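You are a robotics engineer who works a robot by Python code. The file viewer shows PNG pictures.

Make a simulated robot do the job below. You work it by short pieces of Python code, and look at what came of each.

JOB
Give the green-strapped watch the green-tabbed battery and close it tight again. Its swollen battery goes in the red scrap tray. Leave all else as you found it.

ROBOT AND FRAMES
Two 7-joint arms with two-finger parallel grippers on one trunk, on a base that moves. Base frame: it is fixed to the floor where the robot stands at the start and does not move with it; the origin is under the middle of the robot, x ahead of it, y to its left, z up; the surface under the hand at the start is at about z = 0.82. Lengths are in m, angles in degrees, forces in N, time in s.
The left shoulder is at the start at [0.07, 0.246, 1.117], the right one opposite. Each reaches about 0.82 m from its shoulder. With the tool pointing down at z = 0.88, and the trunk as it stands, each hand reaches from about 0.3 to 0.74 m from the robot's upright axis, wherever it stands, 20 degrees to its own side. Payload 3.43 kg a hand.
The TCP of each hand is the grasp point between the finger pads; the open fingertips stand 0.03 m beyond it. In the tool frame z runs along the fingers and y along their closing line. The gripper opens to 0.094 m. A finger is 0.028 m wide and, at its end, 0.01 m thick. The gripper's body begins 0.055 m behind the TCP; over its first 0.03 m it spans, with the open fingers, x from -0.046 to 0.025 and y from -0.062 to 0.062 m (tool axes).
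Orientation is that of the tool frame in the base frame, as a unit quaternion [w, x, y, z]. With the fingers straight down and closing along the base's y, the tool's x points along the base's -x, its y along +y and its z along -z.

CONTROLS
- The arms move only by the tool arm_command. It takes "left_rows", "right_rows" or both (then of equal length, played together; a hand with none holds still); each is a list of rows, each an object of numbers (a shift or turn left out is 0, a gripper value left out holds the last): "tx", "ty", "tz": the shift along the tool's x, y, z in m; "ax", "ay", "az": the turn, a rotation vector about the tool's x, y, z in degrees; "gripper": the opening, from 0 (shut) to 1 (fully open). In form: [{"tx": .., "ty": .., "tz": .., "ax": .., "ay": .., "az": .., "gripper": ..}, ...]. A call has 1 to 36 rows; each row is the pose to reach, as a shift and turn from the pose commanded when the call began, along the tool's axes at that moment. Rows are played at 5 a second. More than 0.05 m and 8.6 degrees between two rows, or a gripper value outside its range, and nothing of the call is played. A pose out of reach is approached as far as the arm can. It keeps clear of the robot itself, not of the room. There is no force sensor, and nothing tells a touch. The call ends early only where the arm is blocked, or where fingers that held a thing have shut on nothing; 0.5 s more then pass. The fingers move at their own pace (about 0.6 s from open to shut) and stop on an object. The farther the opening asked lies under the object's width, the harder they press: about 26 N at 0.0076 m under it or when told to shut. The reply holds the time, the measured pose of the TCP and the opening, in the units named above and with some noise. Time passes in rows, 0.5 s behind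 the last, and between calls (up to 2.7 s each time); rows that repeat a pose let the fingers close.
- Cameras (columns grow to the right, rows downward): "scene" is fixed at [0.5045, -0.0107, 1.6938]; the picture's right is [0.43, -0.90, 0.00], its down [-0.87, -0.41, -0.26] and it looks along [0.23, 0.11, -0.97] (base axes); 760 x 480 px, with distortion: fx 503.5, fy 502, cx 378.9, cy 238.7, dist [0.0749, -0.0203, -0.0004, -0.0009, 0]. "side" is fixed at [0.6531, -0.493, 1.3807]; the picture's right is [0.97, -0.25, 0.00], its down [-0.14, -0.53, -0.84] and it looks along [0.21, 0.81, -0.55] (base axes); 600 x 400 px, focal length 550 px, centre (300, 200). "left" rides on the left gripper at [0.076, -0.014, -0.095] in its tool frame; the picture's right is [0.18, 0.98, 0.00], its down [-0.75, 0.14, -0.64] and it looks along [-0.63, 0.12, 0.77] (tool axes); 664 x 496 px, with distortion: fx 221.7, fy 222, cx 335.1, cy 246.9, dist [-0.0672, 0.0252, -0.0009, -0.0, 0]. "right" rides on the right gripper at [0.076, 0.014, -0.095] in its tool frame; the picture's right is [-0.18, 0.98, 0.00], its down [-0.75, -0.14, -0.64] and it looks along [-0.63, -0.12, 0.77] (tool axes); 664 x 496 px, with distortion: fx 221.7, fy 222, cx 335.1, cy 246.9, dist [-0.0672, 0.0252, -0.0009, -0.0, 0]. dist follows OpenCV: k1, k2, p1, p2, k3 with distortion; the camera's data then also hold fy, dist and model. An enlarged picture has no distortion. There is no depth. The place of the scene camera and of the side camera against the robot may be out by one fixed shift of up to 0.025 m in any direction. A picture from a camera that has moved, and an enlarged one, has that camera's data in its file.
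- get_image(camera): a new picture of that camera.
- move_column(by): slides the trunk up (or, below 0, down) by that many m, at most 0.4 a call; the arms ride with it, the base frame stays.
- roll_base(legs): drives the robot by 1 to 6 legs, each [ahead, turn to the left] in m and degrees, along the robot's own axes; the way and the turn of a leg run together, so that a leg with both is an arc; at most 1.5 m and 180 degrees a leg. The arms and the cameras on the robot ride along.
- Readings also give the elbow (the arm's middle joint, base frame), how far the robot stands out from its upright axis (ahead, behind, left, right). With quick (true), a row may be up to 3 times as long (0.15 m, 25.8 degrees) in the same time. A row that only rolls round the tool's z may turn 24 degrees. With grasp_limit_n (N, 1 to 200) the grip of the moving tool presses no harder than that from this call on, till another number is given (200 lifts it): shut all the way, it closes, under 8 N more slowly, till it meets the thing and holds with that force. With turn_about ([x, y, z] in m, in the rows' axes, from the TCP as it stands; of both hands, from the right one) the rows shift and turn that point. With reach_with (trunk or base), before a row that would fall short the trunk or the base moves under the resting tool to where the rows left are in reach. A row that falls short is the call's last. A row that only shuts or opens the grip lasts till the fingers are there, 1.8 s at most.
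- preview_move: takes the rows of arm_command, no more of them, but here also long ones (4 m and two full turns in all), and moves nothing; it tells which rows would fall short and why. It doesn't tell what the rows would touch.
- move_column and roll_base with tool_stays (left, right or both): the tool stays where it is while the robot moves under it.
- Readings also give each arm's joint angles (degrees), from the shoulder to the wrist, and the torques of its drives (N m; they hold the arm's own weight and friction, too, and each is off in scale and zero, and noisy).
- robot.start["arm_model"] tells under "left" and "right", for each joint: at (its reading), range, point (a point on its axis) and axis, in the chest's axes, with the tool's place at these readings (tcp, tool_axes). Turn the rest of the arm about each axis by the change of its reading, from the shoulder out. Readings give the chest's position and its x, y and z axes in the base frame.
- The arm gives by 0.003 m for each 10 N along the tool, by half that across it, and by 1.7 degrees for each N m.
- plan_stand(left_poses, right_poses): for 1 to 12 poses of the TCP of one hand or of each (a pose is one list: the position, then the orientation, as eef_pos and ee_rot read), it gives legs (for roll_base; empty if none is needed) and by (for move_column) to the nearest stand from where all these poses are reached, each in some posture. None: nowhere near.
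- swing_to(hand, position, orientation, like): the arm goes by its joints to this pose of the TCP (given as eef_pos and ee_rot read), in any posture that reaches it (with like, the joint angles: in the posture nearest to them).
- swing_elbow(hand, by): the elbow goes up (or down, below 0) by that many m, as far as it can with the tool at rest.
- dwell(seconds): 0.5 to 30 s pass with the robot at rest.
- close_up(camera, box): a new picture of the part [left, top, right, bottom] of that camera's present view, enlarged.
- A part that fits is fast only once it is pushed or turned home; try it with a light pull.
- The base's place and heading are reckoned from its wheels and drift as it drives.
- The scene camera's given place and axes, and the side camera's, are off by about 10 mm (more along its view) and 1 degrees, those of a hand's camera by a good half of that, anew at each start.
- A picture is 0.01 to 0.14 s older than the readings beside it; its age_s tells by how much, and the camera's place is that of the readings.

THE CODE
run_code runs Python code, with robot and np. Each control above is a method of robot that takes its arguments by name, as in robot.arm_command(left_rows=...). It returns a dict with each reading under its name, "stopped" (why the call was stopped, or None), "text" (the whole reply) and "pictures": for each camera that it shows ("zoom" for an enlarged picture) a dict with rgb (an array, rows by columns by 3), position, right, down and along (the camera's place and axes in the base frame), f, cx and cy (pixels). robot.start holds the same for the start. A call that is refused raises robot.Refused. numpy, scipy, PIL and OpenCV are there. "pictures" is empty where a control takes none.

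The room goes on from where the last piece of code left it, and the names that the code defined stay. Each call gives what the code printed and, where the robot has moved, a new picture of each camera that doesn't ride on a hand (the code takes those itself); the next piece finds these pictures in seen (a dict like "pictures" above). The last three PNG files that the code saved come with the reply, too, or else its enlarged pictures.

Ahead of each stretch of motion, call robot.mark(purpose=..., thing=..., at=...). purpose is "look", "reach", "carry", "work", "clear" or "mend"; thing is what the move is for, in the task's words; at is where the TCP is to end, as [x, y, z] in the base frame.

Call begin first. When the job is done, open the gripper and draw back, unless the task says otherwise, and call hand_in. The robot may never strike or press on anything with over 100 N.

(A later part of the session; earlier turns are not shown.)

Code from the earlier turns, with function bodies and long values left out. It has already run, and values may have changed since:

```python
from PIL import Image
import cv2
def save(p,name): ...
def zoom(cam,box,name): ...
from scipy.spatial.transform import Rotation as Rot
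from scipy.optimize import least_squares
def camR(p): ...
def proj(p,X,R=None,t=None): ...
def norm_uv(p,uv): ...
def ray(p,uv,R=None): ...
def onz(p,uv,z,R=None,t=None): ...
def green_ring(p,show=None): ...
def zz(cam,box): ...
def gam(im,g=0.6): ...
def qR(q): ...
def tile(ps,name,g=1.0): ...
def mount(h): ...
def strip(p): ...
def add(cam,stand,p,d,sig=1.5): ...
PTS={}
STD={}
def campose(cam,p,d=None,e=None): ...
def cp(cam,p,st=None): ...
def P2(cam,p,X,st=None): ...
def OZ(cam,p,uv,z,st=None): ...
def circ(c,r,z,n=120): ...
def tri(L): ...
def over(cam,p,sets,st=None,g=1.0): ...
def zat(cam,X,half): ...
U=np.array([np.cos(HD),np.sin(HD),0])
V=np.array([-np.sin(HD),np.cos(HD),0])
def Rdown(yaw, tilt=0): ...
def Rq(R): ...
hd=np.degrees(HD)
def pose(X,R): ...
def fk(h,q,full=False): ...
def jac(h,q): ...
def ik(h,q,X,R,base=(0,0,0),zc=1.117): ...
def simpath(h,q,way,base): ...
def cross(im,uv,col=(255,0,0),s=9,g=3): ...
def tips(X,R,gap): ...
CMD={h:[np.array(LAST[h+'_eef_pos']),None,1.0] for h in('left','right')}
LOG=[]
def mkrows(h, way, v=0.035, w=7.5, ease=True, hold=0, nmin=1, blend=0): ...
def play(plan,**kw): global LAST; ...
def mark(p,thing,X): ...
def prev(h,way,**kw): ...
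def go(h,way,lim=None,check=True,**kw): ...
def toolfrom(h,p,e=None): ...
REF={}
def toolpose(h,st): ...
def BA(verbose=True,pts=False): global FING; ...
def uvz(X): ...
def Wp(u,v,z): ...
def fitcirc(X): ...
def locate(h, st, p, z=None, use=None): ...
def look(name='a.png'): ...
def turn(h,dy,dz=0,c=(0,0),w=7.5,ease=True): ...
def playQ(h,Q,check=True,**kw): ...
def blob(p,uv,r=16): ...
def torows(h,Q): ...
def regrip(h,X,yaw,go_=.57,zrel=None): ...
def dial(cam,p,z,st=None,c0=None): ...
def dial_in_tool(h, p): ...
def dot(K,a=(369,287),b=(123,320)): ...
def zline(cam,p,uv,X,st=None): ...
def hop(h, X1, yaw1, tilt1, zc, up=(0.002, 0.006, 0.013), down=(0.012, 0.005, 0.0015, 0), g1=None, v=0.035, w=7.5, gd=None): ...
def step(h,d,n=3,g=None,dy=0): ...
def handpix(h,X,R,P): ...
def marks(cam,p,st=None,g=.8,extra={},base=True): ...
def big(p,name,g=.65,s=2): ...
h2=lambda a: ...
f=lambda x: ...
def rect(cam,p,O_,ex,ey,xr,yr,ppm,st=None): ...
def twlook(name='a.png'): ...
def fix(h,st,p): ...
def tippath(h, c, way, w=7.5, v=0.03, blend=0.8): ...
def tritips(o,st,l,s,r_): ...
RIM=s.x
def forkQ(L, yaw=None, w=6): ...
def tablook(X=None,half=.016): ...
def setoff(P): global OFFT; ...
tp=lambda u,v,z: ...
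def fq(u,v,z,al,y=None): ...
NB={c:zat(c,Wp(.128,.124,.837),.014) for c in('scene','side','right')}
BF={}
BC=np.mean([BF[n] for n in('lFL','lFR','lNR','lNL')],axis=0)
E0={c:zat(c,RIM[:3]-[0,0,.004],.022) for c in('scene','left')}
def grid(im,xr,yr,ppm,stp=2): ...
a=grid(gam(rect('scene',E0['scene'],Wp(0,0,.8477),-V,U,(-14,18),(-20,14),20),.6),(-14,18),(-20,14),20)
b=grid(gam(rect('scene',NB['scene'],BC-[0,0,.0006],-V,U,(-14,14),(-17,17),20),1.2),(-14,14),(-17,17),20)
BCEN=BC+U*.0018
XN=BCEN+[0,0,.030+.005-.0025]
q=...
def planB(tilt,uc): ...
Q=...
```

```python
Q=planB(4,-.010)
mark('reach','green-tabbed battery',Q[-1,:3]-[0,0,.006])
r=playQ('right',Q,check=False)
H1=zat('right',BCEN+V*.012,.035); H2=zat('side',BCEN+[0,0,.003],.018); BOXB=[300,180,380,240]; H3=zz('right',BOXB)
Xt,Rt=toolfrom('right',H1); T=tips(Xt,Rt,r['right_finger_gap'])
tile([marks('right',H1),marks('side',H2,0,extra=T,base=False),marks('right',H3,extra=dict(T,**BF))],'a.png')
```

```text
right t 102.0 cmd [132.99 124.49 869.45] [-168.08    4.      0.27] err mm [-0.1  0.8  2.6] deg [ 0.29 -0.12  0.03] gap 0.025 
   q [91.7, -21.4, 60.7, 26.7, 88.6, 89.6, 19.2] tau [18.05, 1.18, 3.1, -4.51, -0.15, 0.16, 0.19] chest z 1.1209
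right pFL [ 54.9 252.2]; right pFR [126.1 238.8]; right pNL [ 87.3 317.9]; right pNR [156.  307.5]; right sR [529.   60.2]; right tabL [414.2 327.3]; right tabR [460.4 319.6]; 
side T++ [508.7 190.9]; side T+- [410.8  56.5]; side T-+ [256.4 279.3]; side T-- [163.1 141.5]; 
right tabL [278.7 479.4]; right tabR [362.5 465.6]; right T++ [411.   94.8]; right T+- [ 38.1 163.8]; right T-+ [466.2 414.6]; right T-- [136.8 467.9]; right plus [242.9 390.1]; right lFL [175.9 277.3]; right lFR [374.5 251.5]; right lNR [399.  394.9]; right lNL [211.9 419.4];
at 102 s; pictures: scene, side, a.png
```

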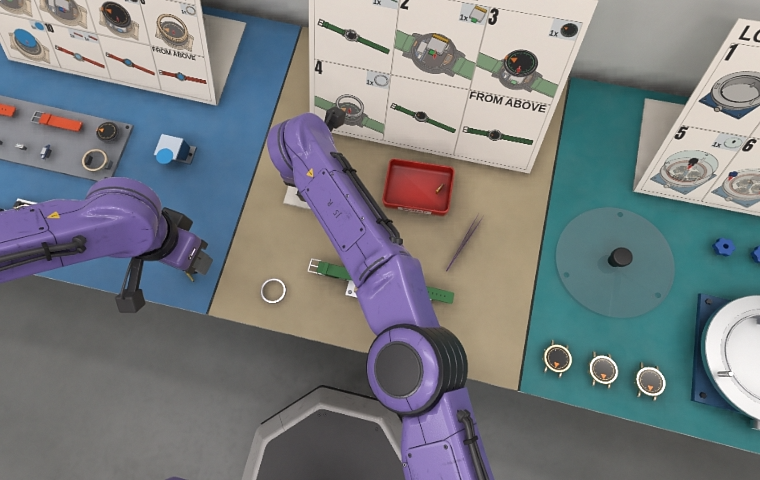

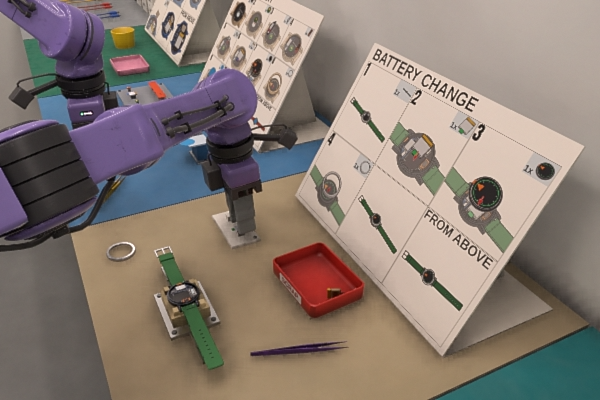

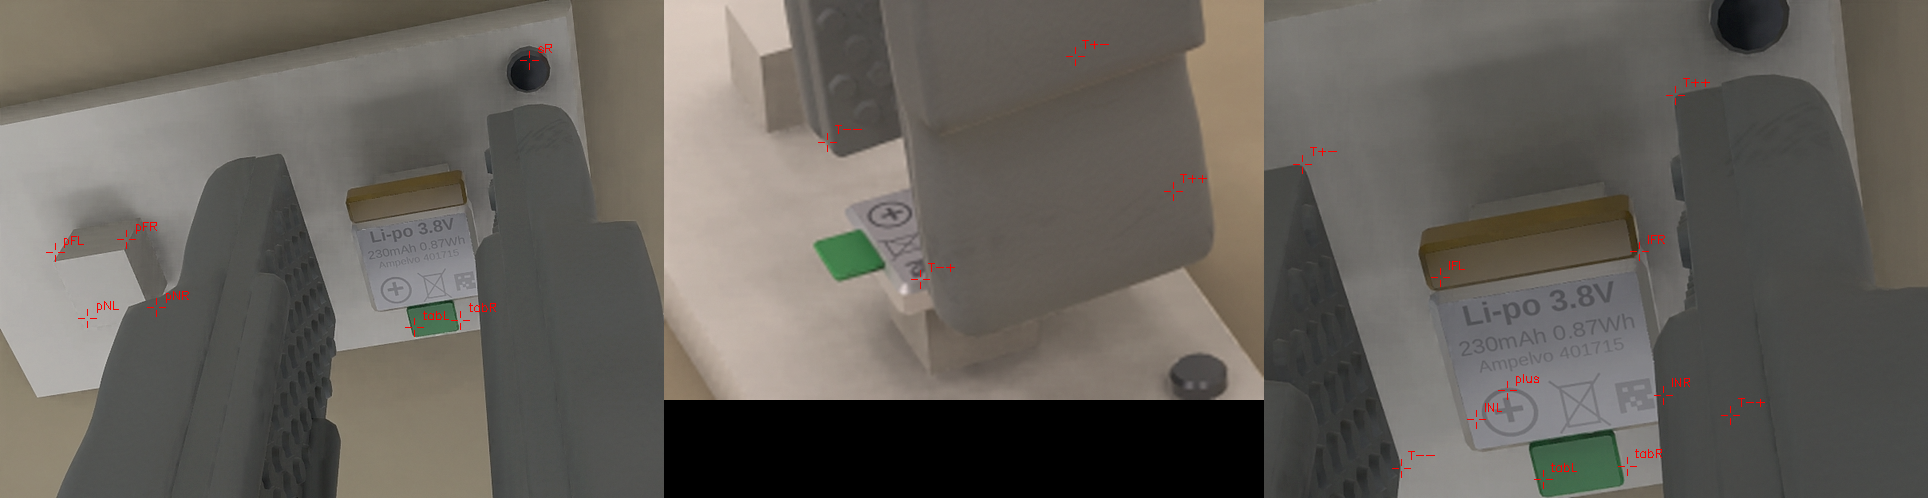

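```python
def locate2(h,st,obs,tipobs=[],gap=0,pts={}):
    # obs: [(picture,{name:uv})]; tipobs: [(cam,picture,stand,name,uv)]
    PP={**PTS,**pts}; p0=obs[0][0]
    def f(e):
        r_=[]
        for p,d in obs:
            R,t=campose(h,p,None,e); r_.append((proj(p,np.array([PP[n] for n in d]),R,t)-np.array(list(d.values()))).ravel()/1.5)
        T=tips(*toolfrom(h,p0,e),gap)
        for cam,p,s_,n,uv in tipobs: r_.append((P2(cam,p,T[n],s_)[0]-uv)/1.5)
        return np.concatenate(r_+[e[:3]/np.radians(.12),e[3:]/.0015])
    s=least_squares(f,np.zeros(6),x_scale=.001); STD[(h,st)]=s.x; REF[(h,st)]=strip(p0); print('res',s.fun.round(1))
    return toolpose(h,st)
Xt,Rt=locate2('right',20,[(H1,dict(sR=(529.5,73),pFL=(55,262),pFR=(127,249),tabL=(413,337),tabR=(460,329))),(H3,dict(plus=(245,410)))],[('side',H2,0,'T--',(174,157))],r['right_finger_gap'],BF)
Cn=Xt+Rt@[-.0138,0,.03]; print(uvz(Cn),uvz(BCEN),np.degrees(Rot.from_matrix(Rt@CMD['right'][1].T).as_rotvec()))
```

```text
res [ 0.6 -1.5 -1.2  0.5 -1.5  0.4  1.1  1.   0.7  1.3 -1.   0.4 -1.2 -2.2  0.4 -0.3  0.3  0.5  0.  -1.1]
[[123.14 124.98 839.53]] [[131.11 124.49 837.05]] [ 0.43455294 -0.40386162  0.03883534]
at 102 s; pictures: none, as the robot has not moved
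```

```python
r=playQ('right',step('right',Wp(.1218,.1246,.8352)-Cn,3),check=False)
H1=zat('right',BCEN+V*.012,.035); H2=zat('side',BCEN+[0,0,.003],.018); H3=zz('right',BOXB)
Xt,Rt=toolfrom('right',H1,STD[('right',20)]); T=tips(Xt,Rt,r['right_finger_gap'])
tile([marks('right',H1,20),marks('side',H2,0,extra=T,base=False),marks('right',H3,20,extra=dict(T,**BF))],'a.png')
```

```text
right t 103.0 cmd [131.65 124.11 865.12] [-168.08    4.      0.27] err mm [-0.7  0.7  1.6] deg [ 0.29 -0.12 -0.08] gap 0.025 
   q [91.6, -20.8, 60.7, 28.0, 88.4, 88.8, 20.3] tau [17.87, 1.03, 3.49, -4.05, -0.07, 0.23, 0.18] chest z 1.1209
right pFL [ 51.8 263.8]; right pFR [122.9 250.5]; right pNL [ 85.7 328.8]; right pNR [154.2 318.5]; right sR [527.1  71.2]; right tabL [412.7 338.6]; right tabR [458.9 331. ]; 
side T++ [501.1 259.4]; side T+- [403.8 123.8]; side T-+ [249.3 347.6]; side T-- [156.5 208.8]; 
right sR [472.9   9. ]; right T++ [411.   94.8]; right T+- [ 38.1 163.8]; right T-+ [466.2 414.6]; right T-- [136.8 467.9]; right plus [218.3 422.3]; right lFL [146.9 305.5]; right lFR [354.9 278.8]; right lNR [381.7 427.1]; right lNL [186.2 452.4];
at 103 s; pictures: scene, side, a.png
```

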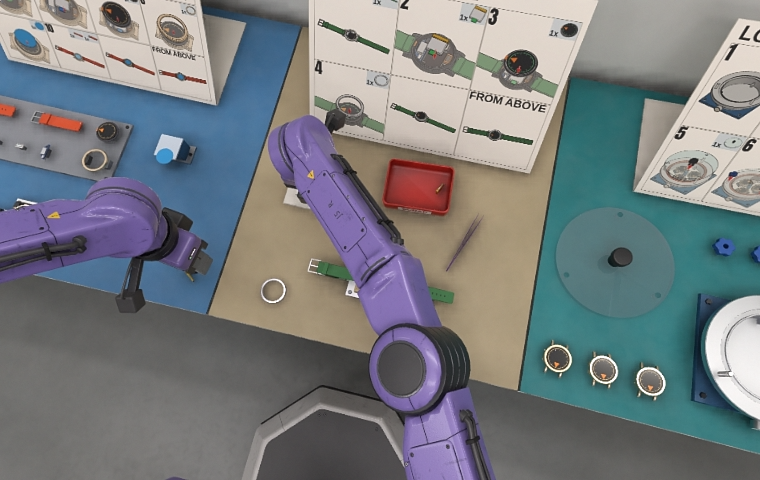

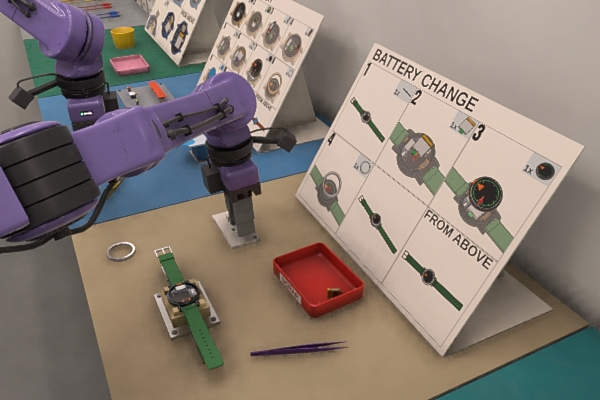

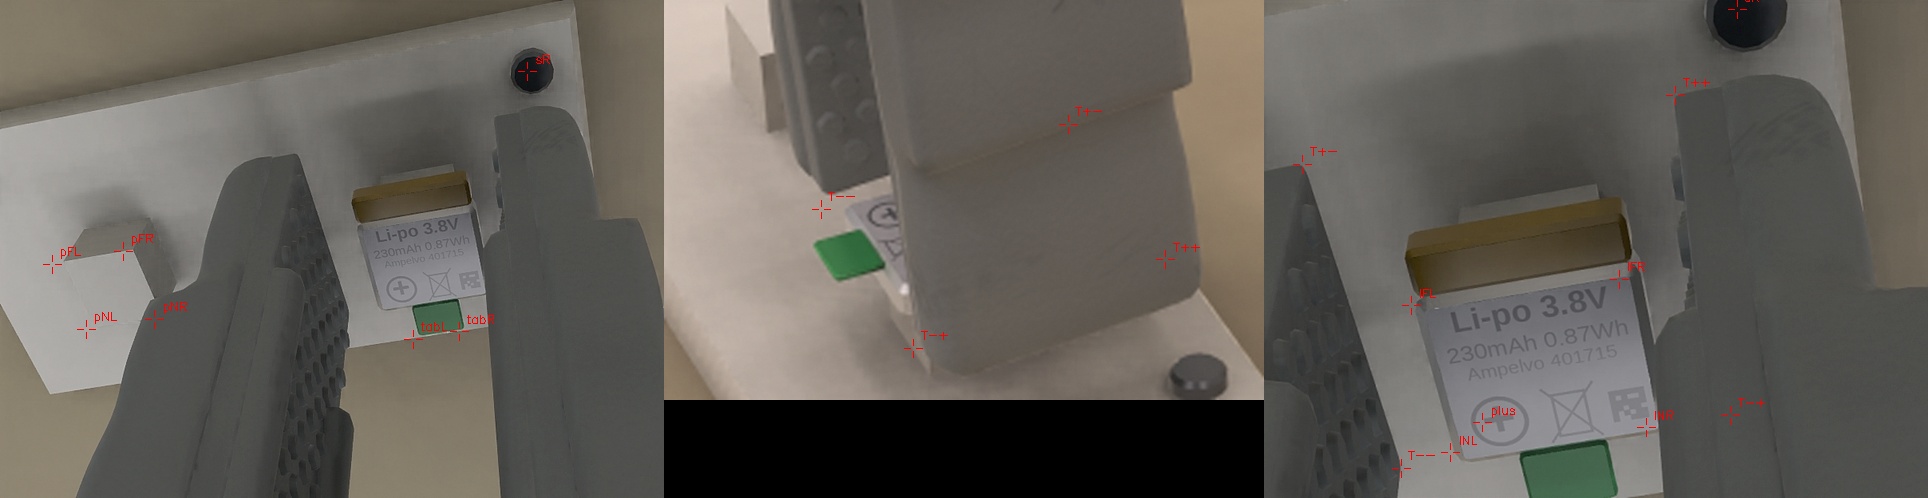

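```python
Xt,Rt=locate2('right',21,[(H1,dict(sR=(533,74),pFL=(63,262),pFR=(135,249),tabL=(419,335),tabR=(465,327))),(H3,dict(plus=(235,419)))],[('side',H2,0,'T--',(165,194))],r['right_finger_gap'],BF)
Cn=Xt+Rt@[-.0138,0,.03]; print(uvz(Cn),uvz(BCEN))
```

```text
res [ 0.3 -1.  -0.   0.7 -1.   0.6  0.5  1.3  0.4  1.6 -1.5  0.7 -2.8 -2.4  0.2 -0.3  0.3  1.   0.8 -0.2]
[[121.48 124.65 835.63]] [[131.11 124.49 837.05]]
at 103 s; pictures: none, as the robot has not moved
```

```python
Q=step('right',[0,0,-.0004],1); Q=np.vstack([Q,np.r_[Q[-1,:5],0]])
r=playQ('right',Q,check=False,grasp_limit_n=5)
BOXB=[298,183,386,249]
H3=zz('right',BOXB); H2=zat('side',BCEN+[0,0,.003],.018); H1=zat('right',BCEN+V*.012,.035); tile([H1,H2,H3],'b.png',.7); GB=r['right_finger_gap']
if .015<GB<.018:
    mark('carry','green-tabbed battery',Wp(0,-.003,.883))
    r=playQ('right',step('right',[0,0,.010]-U*.001,3),check=False)
    H4=zz('right',BOXB); H5=zat('side',BCEN+[0,0,.006],.018); tile([H4,H5],'a.png',.7)
```

```text
right t 104.0 cmd [131.65 124.11 864.72] [-168.08    4.      0.  ] err mm [0.3 0.6 2.5] deg [ 0.29 -0.12 -0.08] gap 0.0168 
   q [91.5, -20.8, 60.7, 27.9, 88.4, 88.8, 20.2] tau [17.76, 1.34, 2.56, -4.61, -0.03, 0.28, 0.07] chest z 1.1209
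right t 105.2 cmd [130.65 124.11 874.72] [-168.08    4.      0.  ] err mm [-0.8  0.3  2.7] deg [ 0.29 -0.12 -0.08] gap 0.0169 
   q [93.2, -20.0, 61.2, 30.0, 88.5, 89.3, 20.9] tau [18.23, 0.74, 3.17, -4.67, 0.05, 0.38, 0.13] chest z 1.1209
at 105 s; pictures: scene, side, b.png, a.png
```

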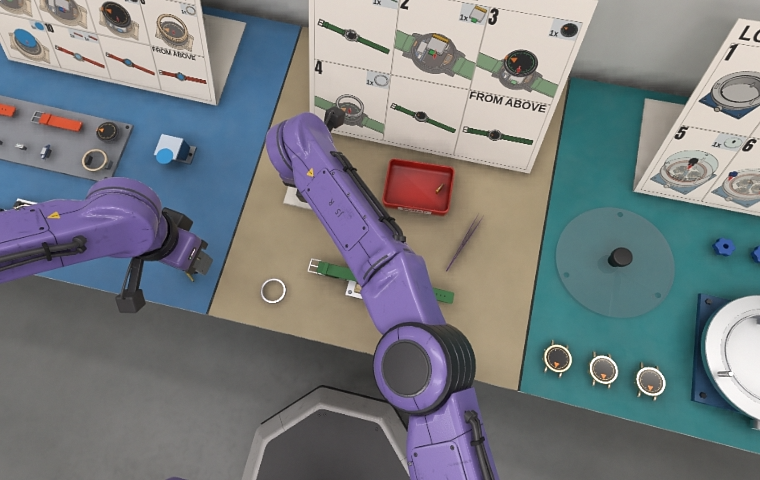

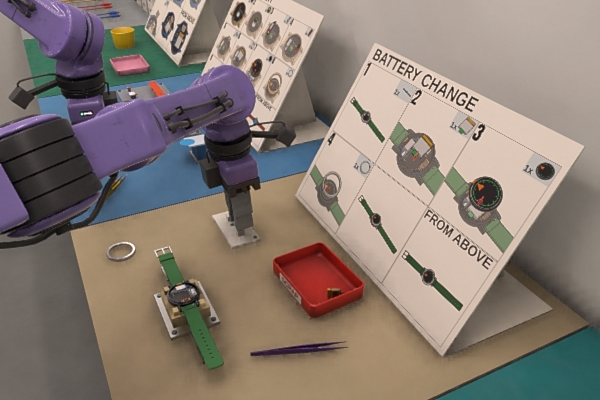

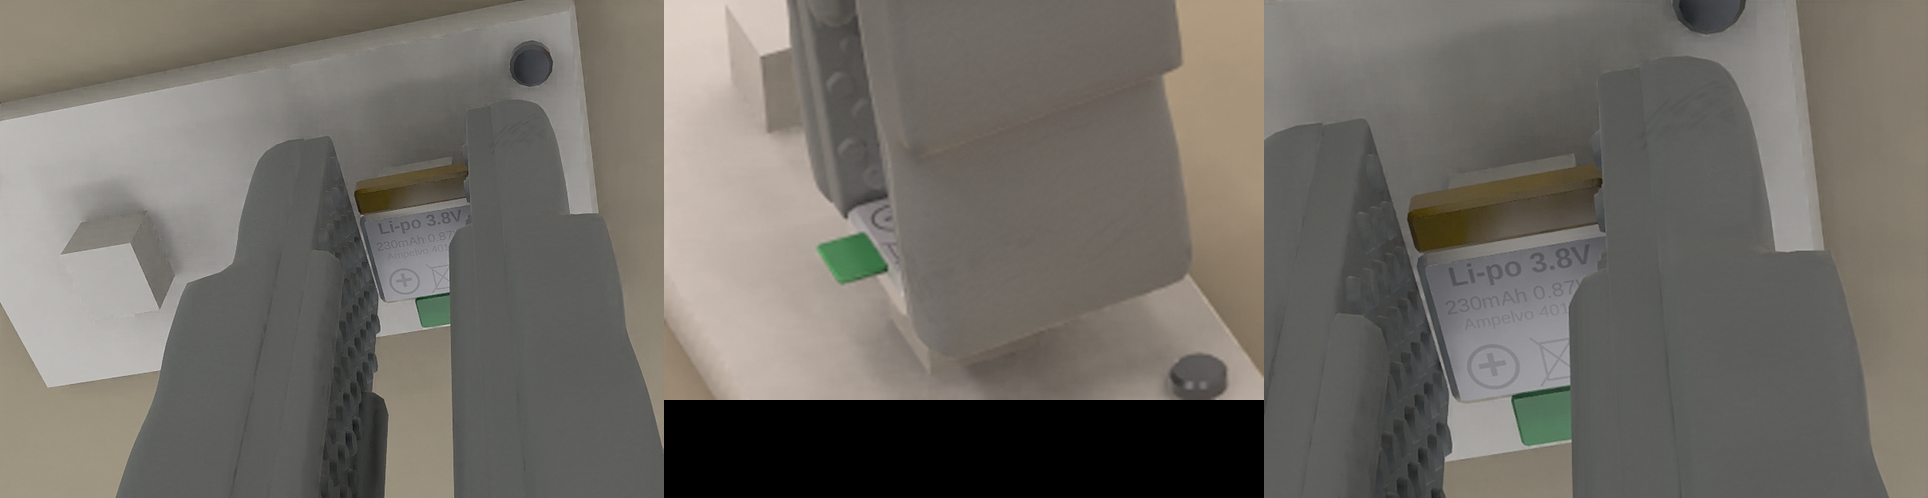

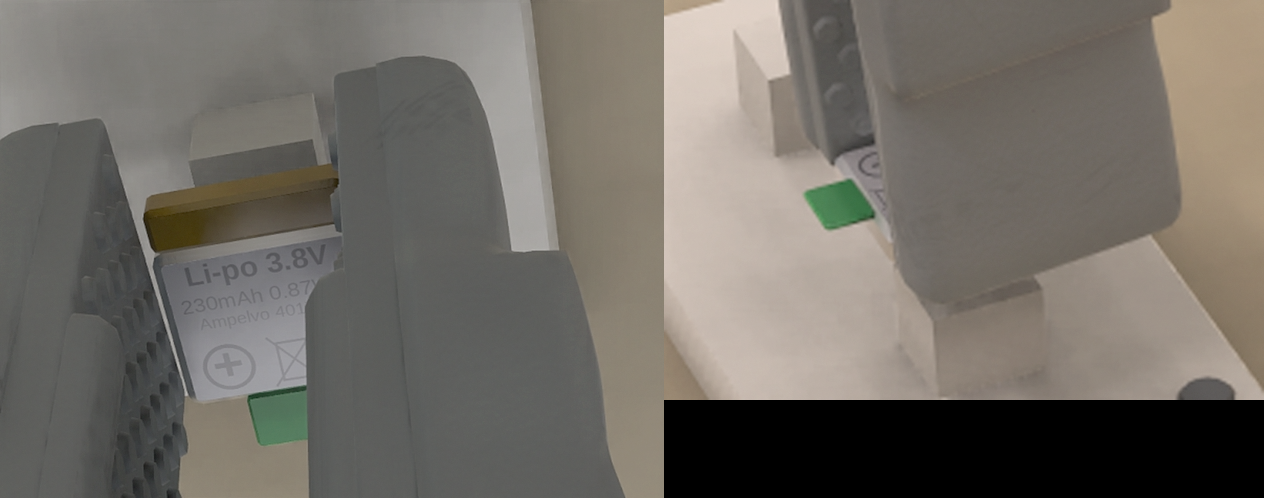

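```python
Xt,Rt=locate2('right',22,[(H1,dict(sR=(531,66),pFL=(62,255),pFR=(134,242)))],[('side',H2,0,'T--',(181,217))],GB)
pl_=OZ('right',H3,(229,366),.83705,22)[0]; print(uvz(pl_),uvz(Xt+Rt@[-.0138,0,.03]))
BT=Rt.T@(pl_+U*.00578-V*.00459-Xt); PLT=Rt.T@(pl_-Xt); print(BT*1000)
BAY=Wp(-.0021,-.00283,.8533)
R4_=Rdown(hd-180,4); X=BAY+[0,0,.006-.0015]-R4_@BT
Q=hop('right',X,hd-180,4,.905,up=(.006,),down=(.008,.003,0),v=.028)
print(uvz(Q[:,:3]))
r=playQ('right',Q)
def baylook():
    o={'right':zz('right',[275,150,405,262]),'side':zat('side',BAY,.024),'left':zat('left',BAY,.028)}
    big(o['right'],'a.png',.55); tile([o['side'],o['left']],'b.png',.6); return o
Y0=baylook()
```

```text
res [ 1.7 -0.8 -0.9  0.4 -1.7  0.3  0.4 -0.9  0.4 -0.2 -0.2  0.3  0.3 -0.3]
[[125.34 128.4  837.05]] [[121.95 124.04 835.32]]
[-4.52068705  0.20291974 28.99357576]
[[130.65 124.11 880.72]
 [122.58 116.26 889.63]
 [109.71 103.74 896.43]
 [ 93.4   87.87 901.24]
 [ 75.04  70.01 904.19]
 [ 55.99  51.48 905.39]
 [ 37.63  33.61 904.95]
 [ 21.33  17.75 903.01]
 [  8.46   5.22 899.66]
 [  0.39  -2.63 895.04]
 [  0.39  -2.63 890.04]
 [  0.39  -2.63 887.04]]
right t 108.1 cmd [  0.39  -2.63 887.04] [-168.08    4.      0.  ] err mm [0.4 0.9 3.5] deg [ 0.18 -0.13 -0.2 ] gap 0.0169 
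   q [112.2, 18.5, 59.7, 101.7, 82.6, 74.7, 54.7] tau [14.23, 1.07, 7.11, -3.1, -0.05, 0.3, 0.12] chest z 1.1226
at 108 s; pictures: scene, side, a.png, b.png
```

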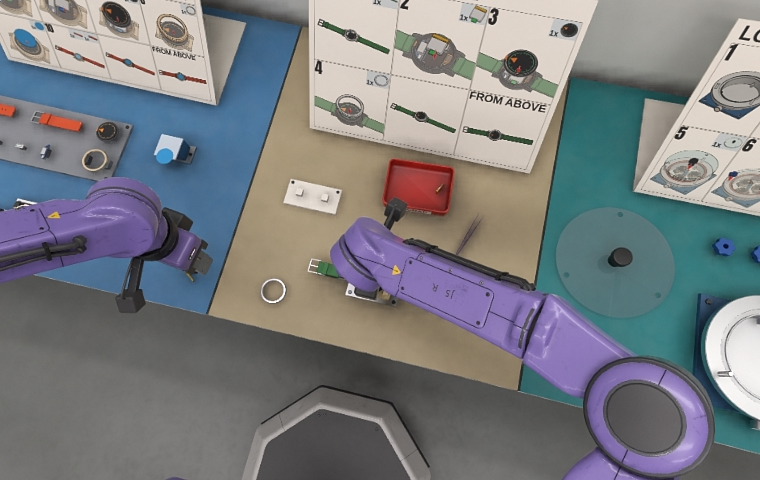

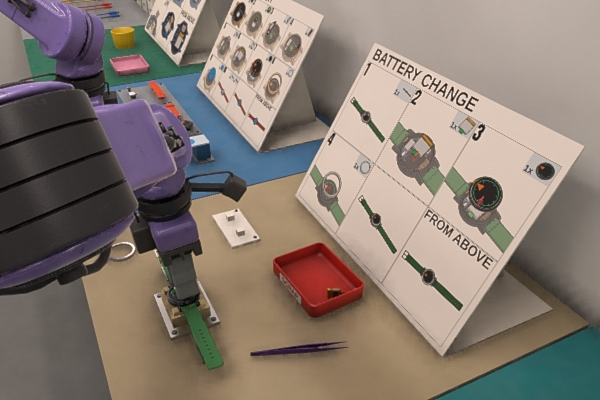

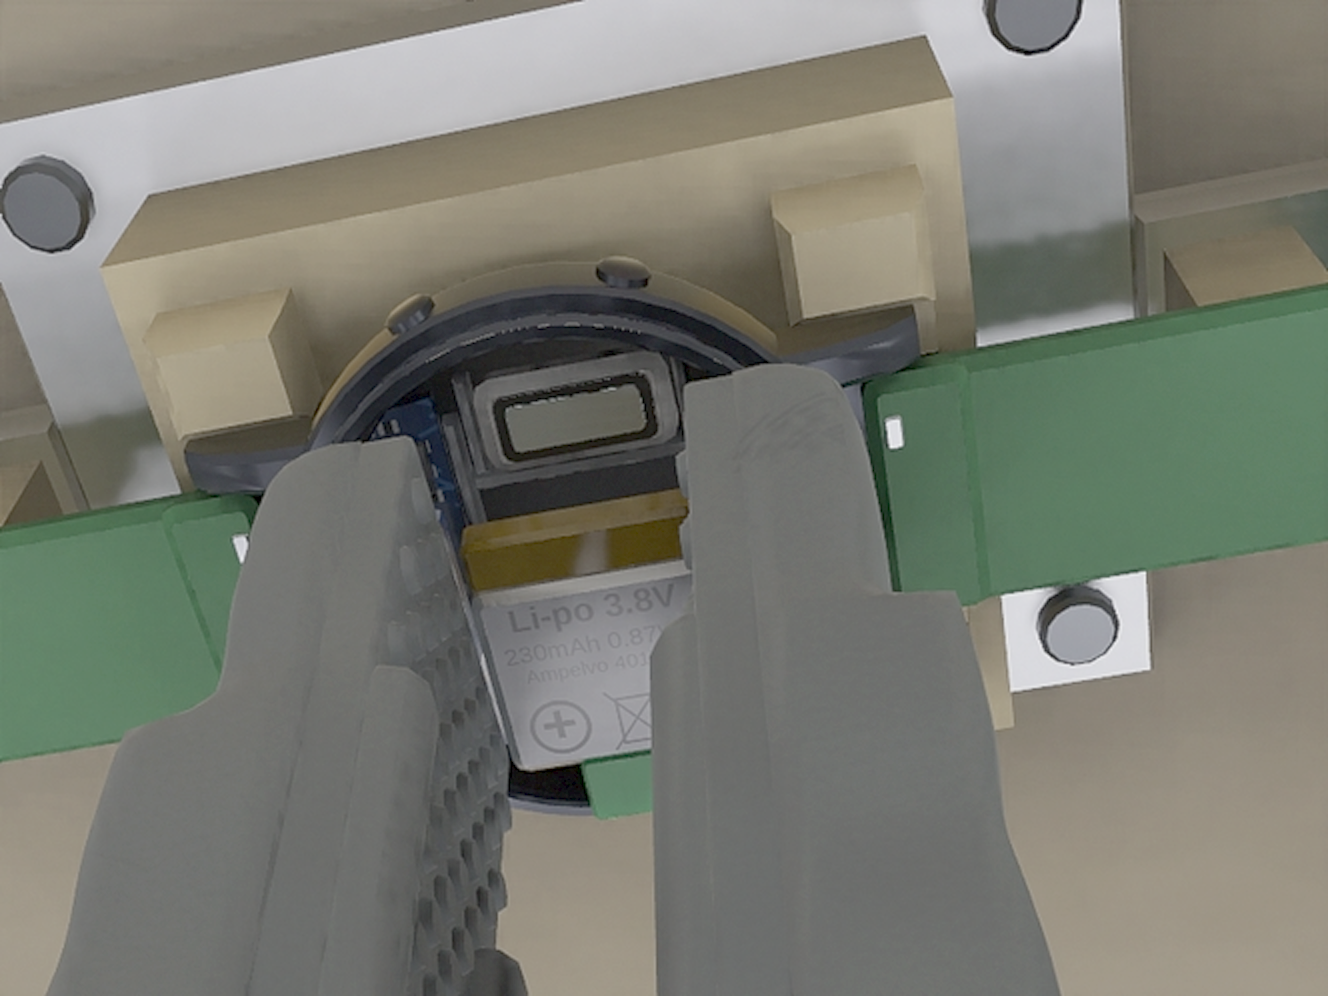

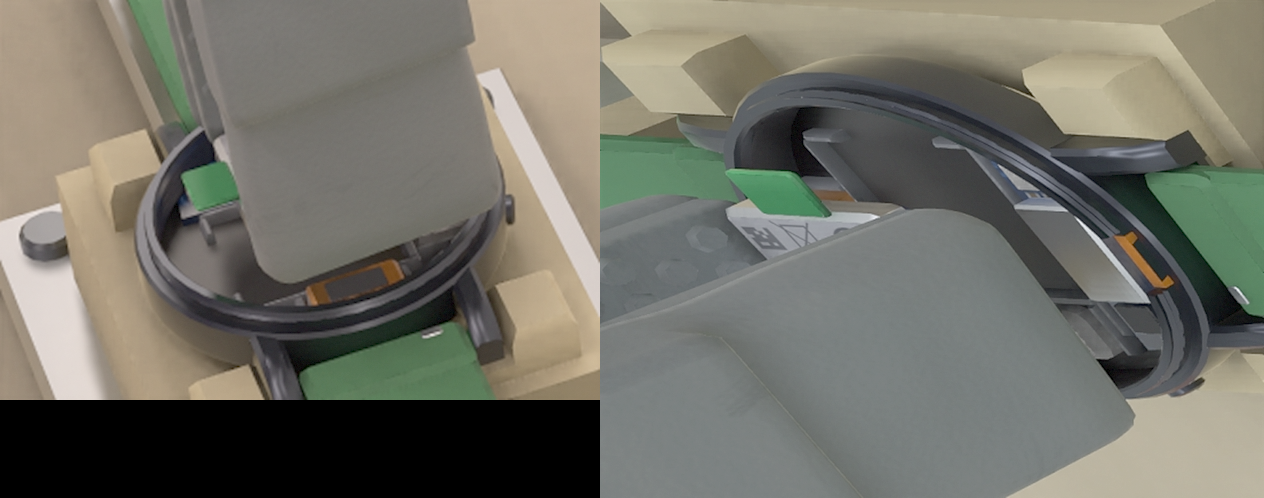

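```python
def bayfit(o,st,D,tabs=None):
    Xt,Rt=locate2('right',st,[(o['right'],{k:h2(v) for k,v in D.items() if k in PTS and k!='spk'})])
    c=Xt+Rt@BT; print('battery centre',uvz(c),'corner',uvz(Xt+Rt@[-.0138,0,.03]),'yaw',np.degrees(np.arctan2(Rt[:,1]@U,-Rt[:,1]@V)),'spk',uvz(OZ('right',o['right'],h2(D['spk']),PTS['spk'][2],st)),uvz(PTS['spk']))
    return Xt,Rt,c
Xt,Rt,c=bayfit(Y0,23,dict(FL=(45,208),FR=(1031,10),NR=(1080,632),bFL=(102,265),bFR=(951,97),bNR=(1013,726),spk=(574,414)))
locate('left',23,Y0['left'],use=dict(bNL=(563,24),shNR=(412,207),stub=(332,142),shFL=(551,302)))
X,e=tri([('right',Y0['right'],h2((597,821)),23),('side',Y0['side'],(180,173),0)]); print('tabL',uvz(X),e,'-> centre',uvz(X+BCEN-PTS['tabL']))
X,e=tri([('left',Y0['left'],(125,168),23),('side',Y0['side'],(196,211),0)]); print('tabR',uvz(X),e,'-> centre',uvz(X+BCEN-PTS['tabR']))
print(uvz(PTS['tabL']),uvz(PTS['tabR']),'spk now',uvz(OZ('scene',E0['scene'],(427,132),PTS['spk'][2])))
```

```text
res [ 0.8  0.3  0.7 -2.9 -0.6 -0.2 -0.1  1.4 -0.3  1.1 -0.6  0.2  0.2 -0.6  0.9  0.6  0.2 -0.6]
battery centre [[ -0.33  -2.83 860.01]] corner [[ -9.51  -2.62 858.33]] yaw -0.006125181356238969 spk [[ 13.18  -3.03 849.98]] [[ 12.72  -2.83 849.98]]
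tabL [[-14.94   0.98 860.03]] [np.float64(0.18), np.float64(0.18)] -> centre [[ -0.27  -2.56 859.91]]
tabR [[-14.92  -5.46 859.5 ]] [np.float64(0.1), np.float64(0.1)] -> centre [[ -0.31  -1.94 859.4 ]]
[[116.45 128.03 837.16]] [[116.5  120.98 837.14]] spk now [[ 12.62  -2.94 849.98]]
at 108 s; pictures: none, as the robot has not moved
```

```python
r=playQ('right',step('right',-U*.0017+[0,0,-.0055],3),check=False)
Y1=baylook()
```

```text
right t 108.8 cmd [ -1.31  -2.63 881.54] [-168.08    4.      0.  ] err mm [0.8 0.2 3.3] deg [ 0.18 -0.13 -0.2 ] gap 0.0169 
   q [111.6, 18.4, 59.4, 101.9, 82.2, 74.1, 55.4] tau [13.24, 1.72, 6.39, -2.86, -0.01, 0.17, 0.12] chest z 1.1226
at 109 s; pictures: scene, side, a.png, b.png
```

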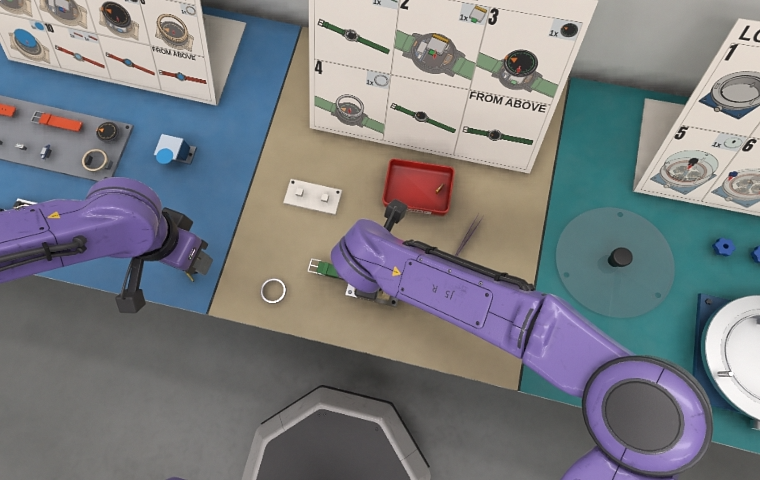

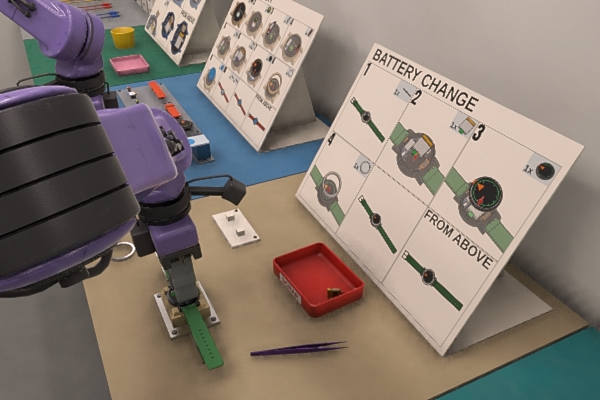

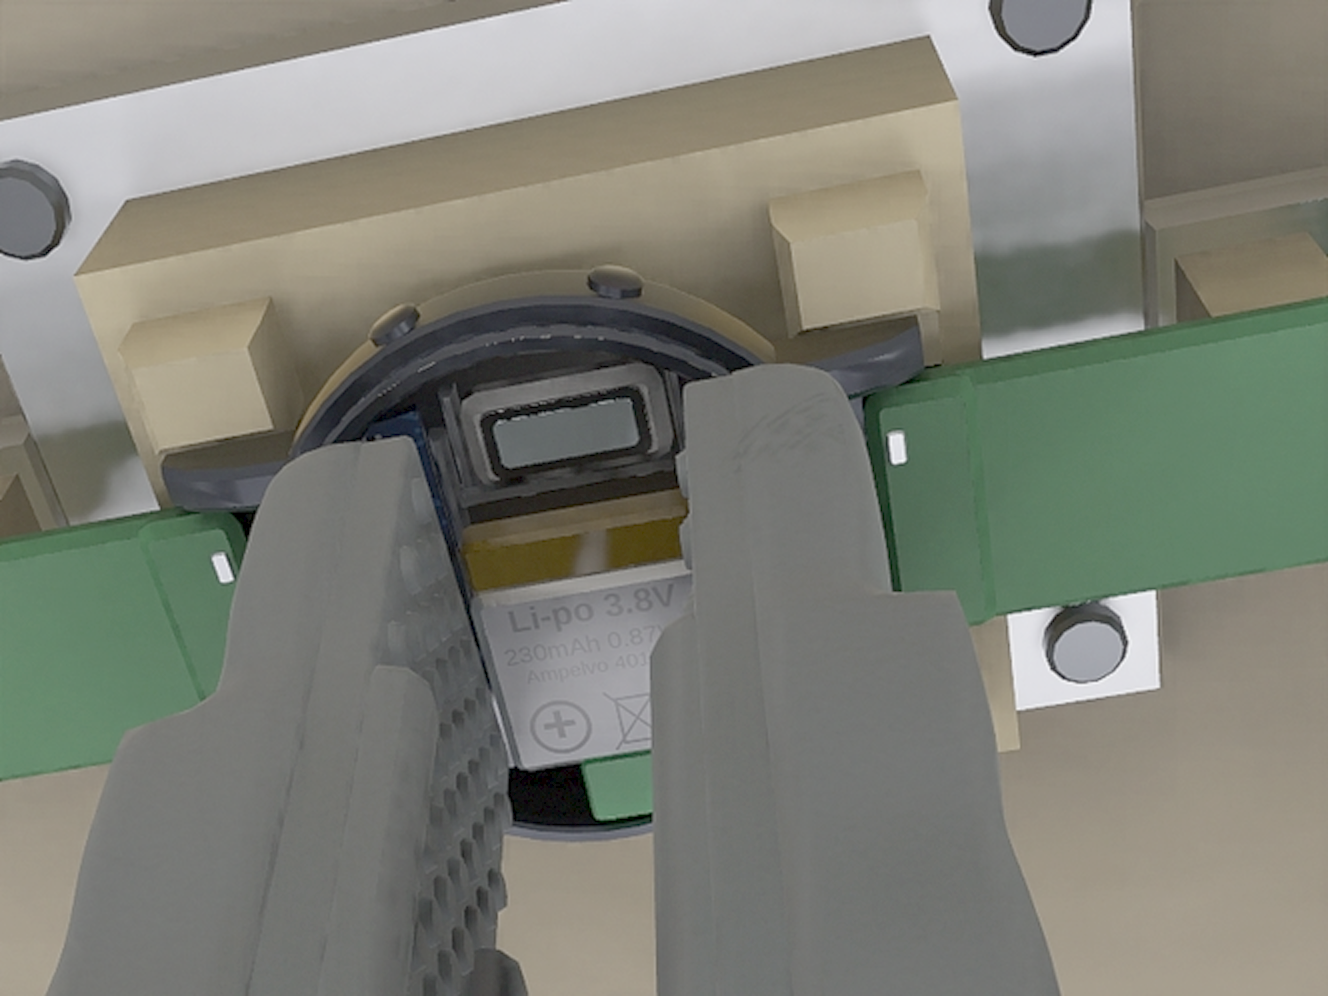

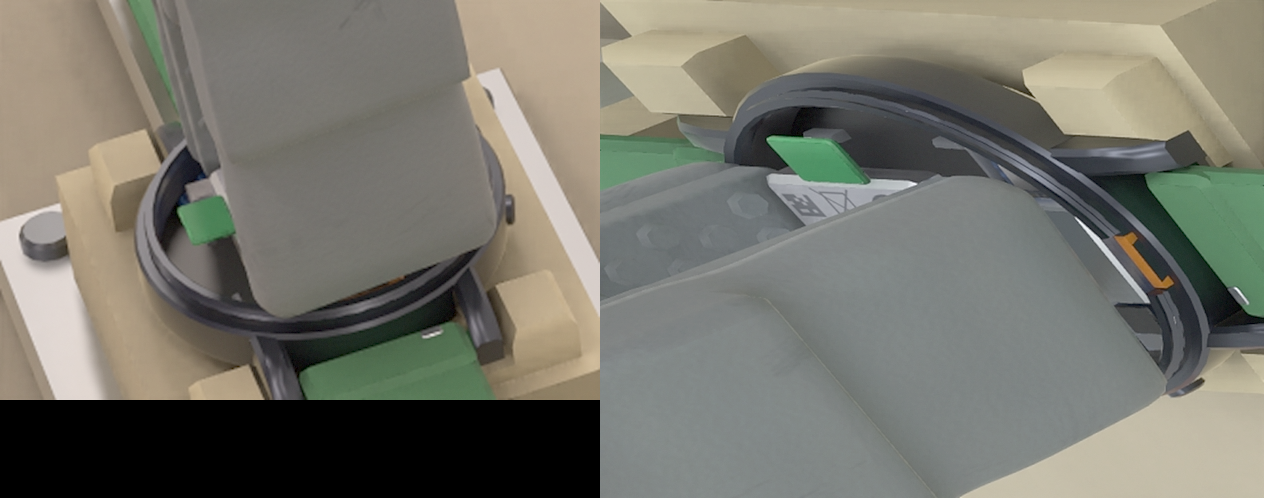

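```python
Xt,Rt,c=bayfit(Y1,24,dict(FL=(19,213),FR=(1040,10),NR=(1088,650),bFL=(77,274),bFR=(958,98),bNR=(1018,749),spk=(566,432)))
X,e=tri([('right',Y1['right'],h2((597,821)),24),('side',Y1['side'],(176,206),0)]); print('tabL',uvz(X),e,'-> centre',uvz(X+BCEN-PTS['tabL']))
X,e=tri([('left',fix('left',23,Y1['left']),(165,135),23),('side',Y1['side'],(192,245),0)]); print('tabR',uvz(X),e,'-> centre',uvz(X+BCEN-PTS['tabR']))
p=zz('right',[305,180,361,222])
def seg(a,b,n=12): return np.linspace(Wp(*np.array(a)/1000),Wp(*np.array(b)/1000),n)
cu,cv,cz=uvz(c)[0]
sets=[np.vstack([seg((8.3,5.5,847.7),(8.3,-11.3,847.7)),seg((12.5,6.35,847.7),(0,6.35,847.7))]),np.vstack([seg((cu+9.43,cv+8.1,cz-.5),(cu+9.43,cv-8.1,cz-.5)),seg((cu+9.43,cv+8.1,cz-3.8),(cu+9.43,cv-8.1,cz-3.8)),seg((cu+5,cv+8.5,cz-1),(cu-9,cv+8.5,cz-1))])]
big(over('right',p,sets,24,.45),'a.png',1.0)
```

```text
res [ 1.1  0.4  0.6 -3.2 -0.6 -0.1 -0.4  1.1 -0.6  1.6 -0.  -0.   0.  -0.5  1.1  0.1 -0.5 -0.5]
battery centre [[ -1.68  -2.96 854.63]] corner [[-10.86  -2.76 852.94]] yaw 0.029769710473104588 spk [[ 12.89  -3.02 849.98]] [[ 12.72  -2.83 849.98]]
tabL [[-15.99   0.82 855.25]] [np.float64(0.3), np.float64(0.3)] -> centre [[ -1.32  -2.73 855.14]]
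tabR [[-16.17  -5.45 854.48]] [np.float64(0.05), np.float64(0.05)] -> centre [[ -1.56  -1.94 854.39]]
at 109 s; pictures: a.png
```

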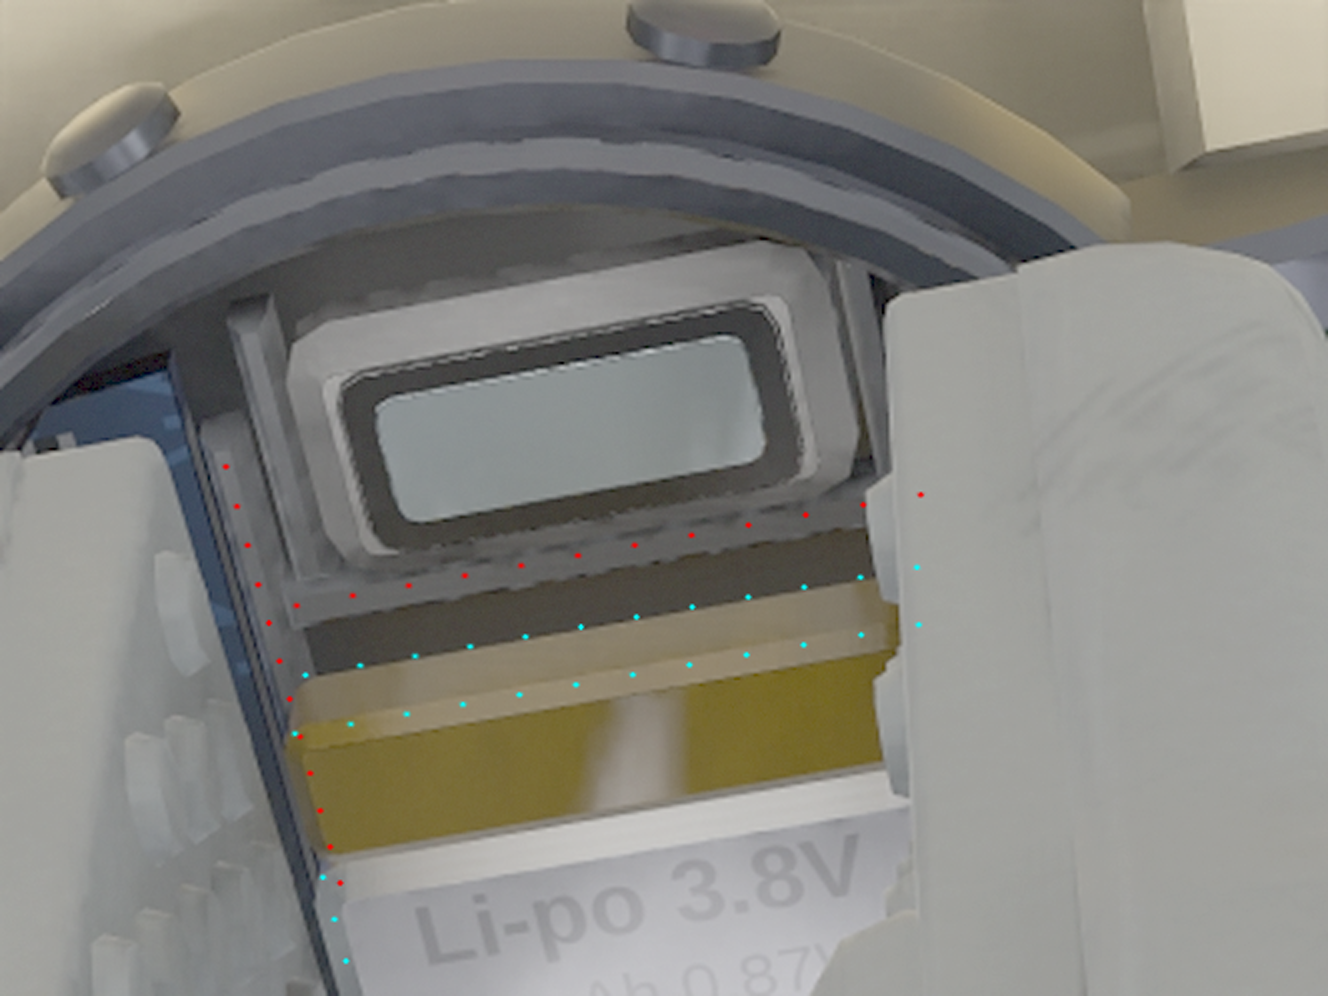

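```python
r=playQ('right',step('right',-U*.0003+V*.00015+[0,0,-.0012],2),check=False)
Y2=baylook()
```

```text
right t 109.4 cmd [ -1.61  -2.48 880.34] [-168.08    4.      0.  ] err mm [1.  0.2 4.2] deg [ 0.18 -0.13 -0.2 ] gap 0.0169 
   q [111.6, 18.4, 59.4, 101.8, 82.1, 74.1, 55.4] tau [12.55, 1.49, 5.7, -1.5, 0.27, 0.36, 0.17] chest z 1.1227
at 109 s; pictures: scene, side, a.png, b.png
```

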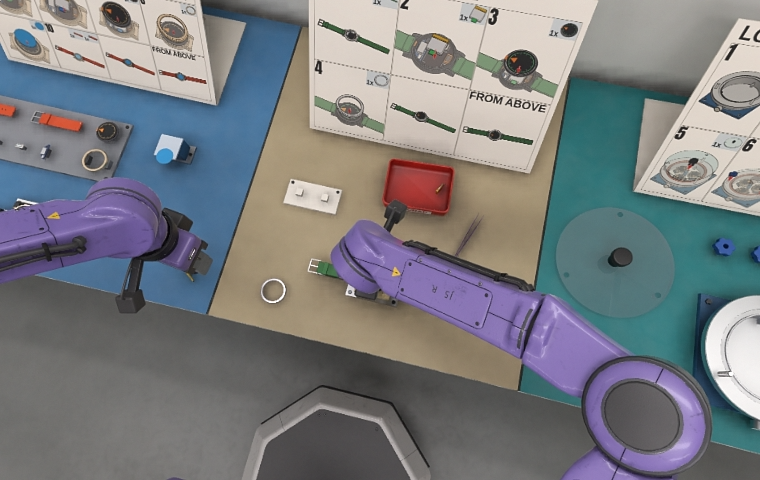

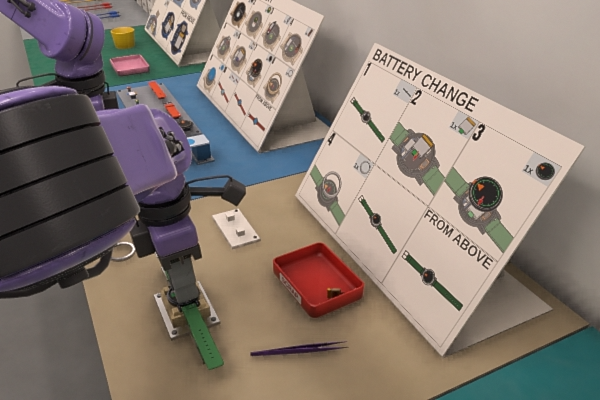

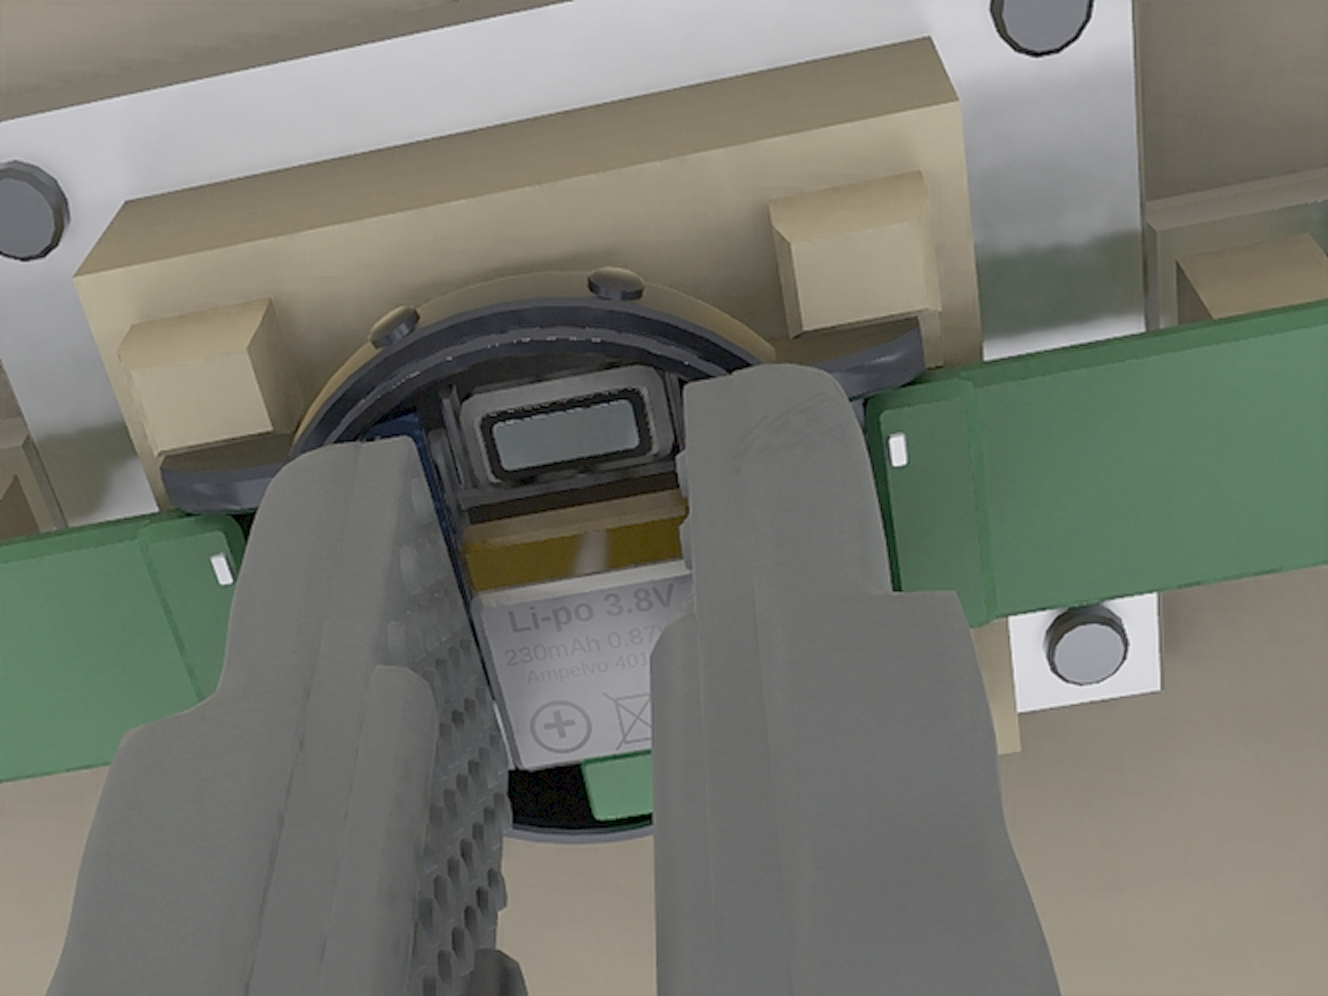

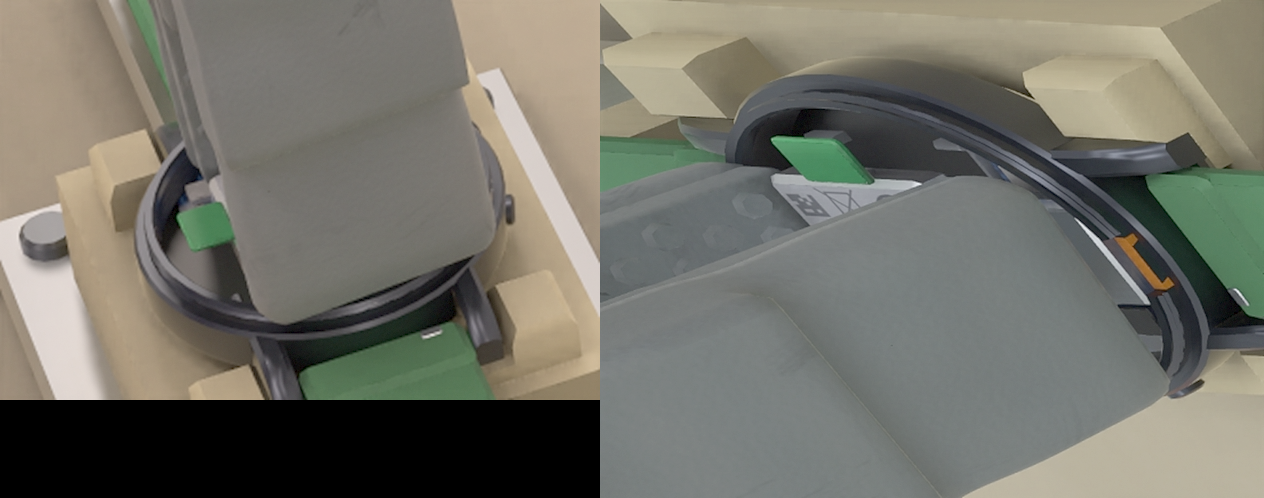

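```python
r=playQ('right',step('right',[0,0,.0008],1),check=False)
Y3=baylook()
def shift(a,b,box):
    x0,y0,x1,y1=box; f=lambda p:cv2.cvtColor(p['rgb'],cv2.COLOR_RGB2GRAY)[y0:y1,x0:x1].astype(np.float32)
    w=np.eye(2,3,dtype=np.float32); _,w=cv2.findTransformECC(f(a),f(b),w,cv2.MOTION_TRANSLATION,(3,100,1e-5),None,5); return w[:,2].round(2)
for Y in(Y2,Y3): print(shift(Y1['right'],Y['right'],(225,150,330,240)),shift(Y1['side'],Y['side'],(178,195,235,250)))
```

```text
right t 109.6 cmd [ -1.61  -2.48 881.14] [-168.08    4.      0.  ] err mm [1.  0.2 3.4] deg [ 0.3  -0.23 -0.2 ] gap 0.0169 
   q [111.6, 18.4, 59.4, 101.9, 82.0, 74.0, 55.5] tau [11.68, 0.91, 5.83, -1.43, 0.31, 0.46, 0.17] chest z 1.1226
[-0.    0.98] [-1.4   5.65]
[0.02 1.  ] [-1.58  6.03]
at 110 s; pictures: scene, side, a.png, b.png
```

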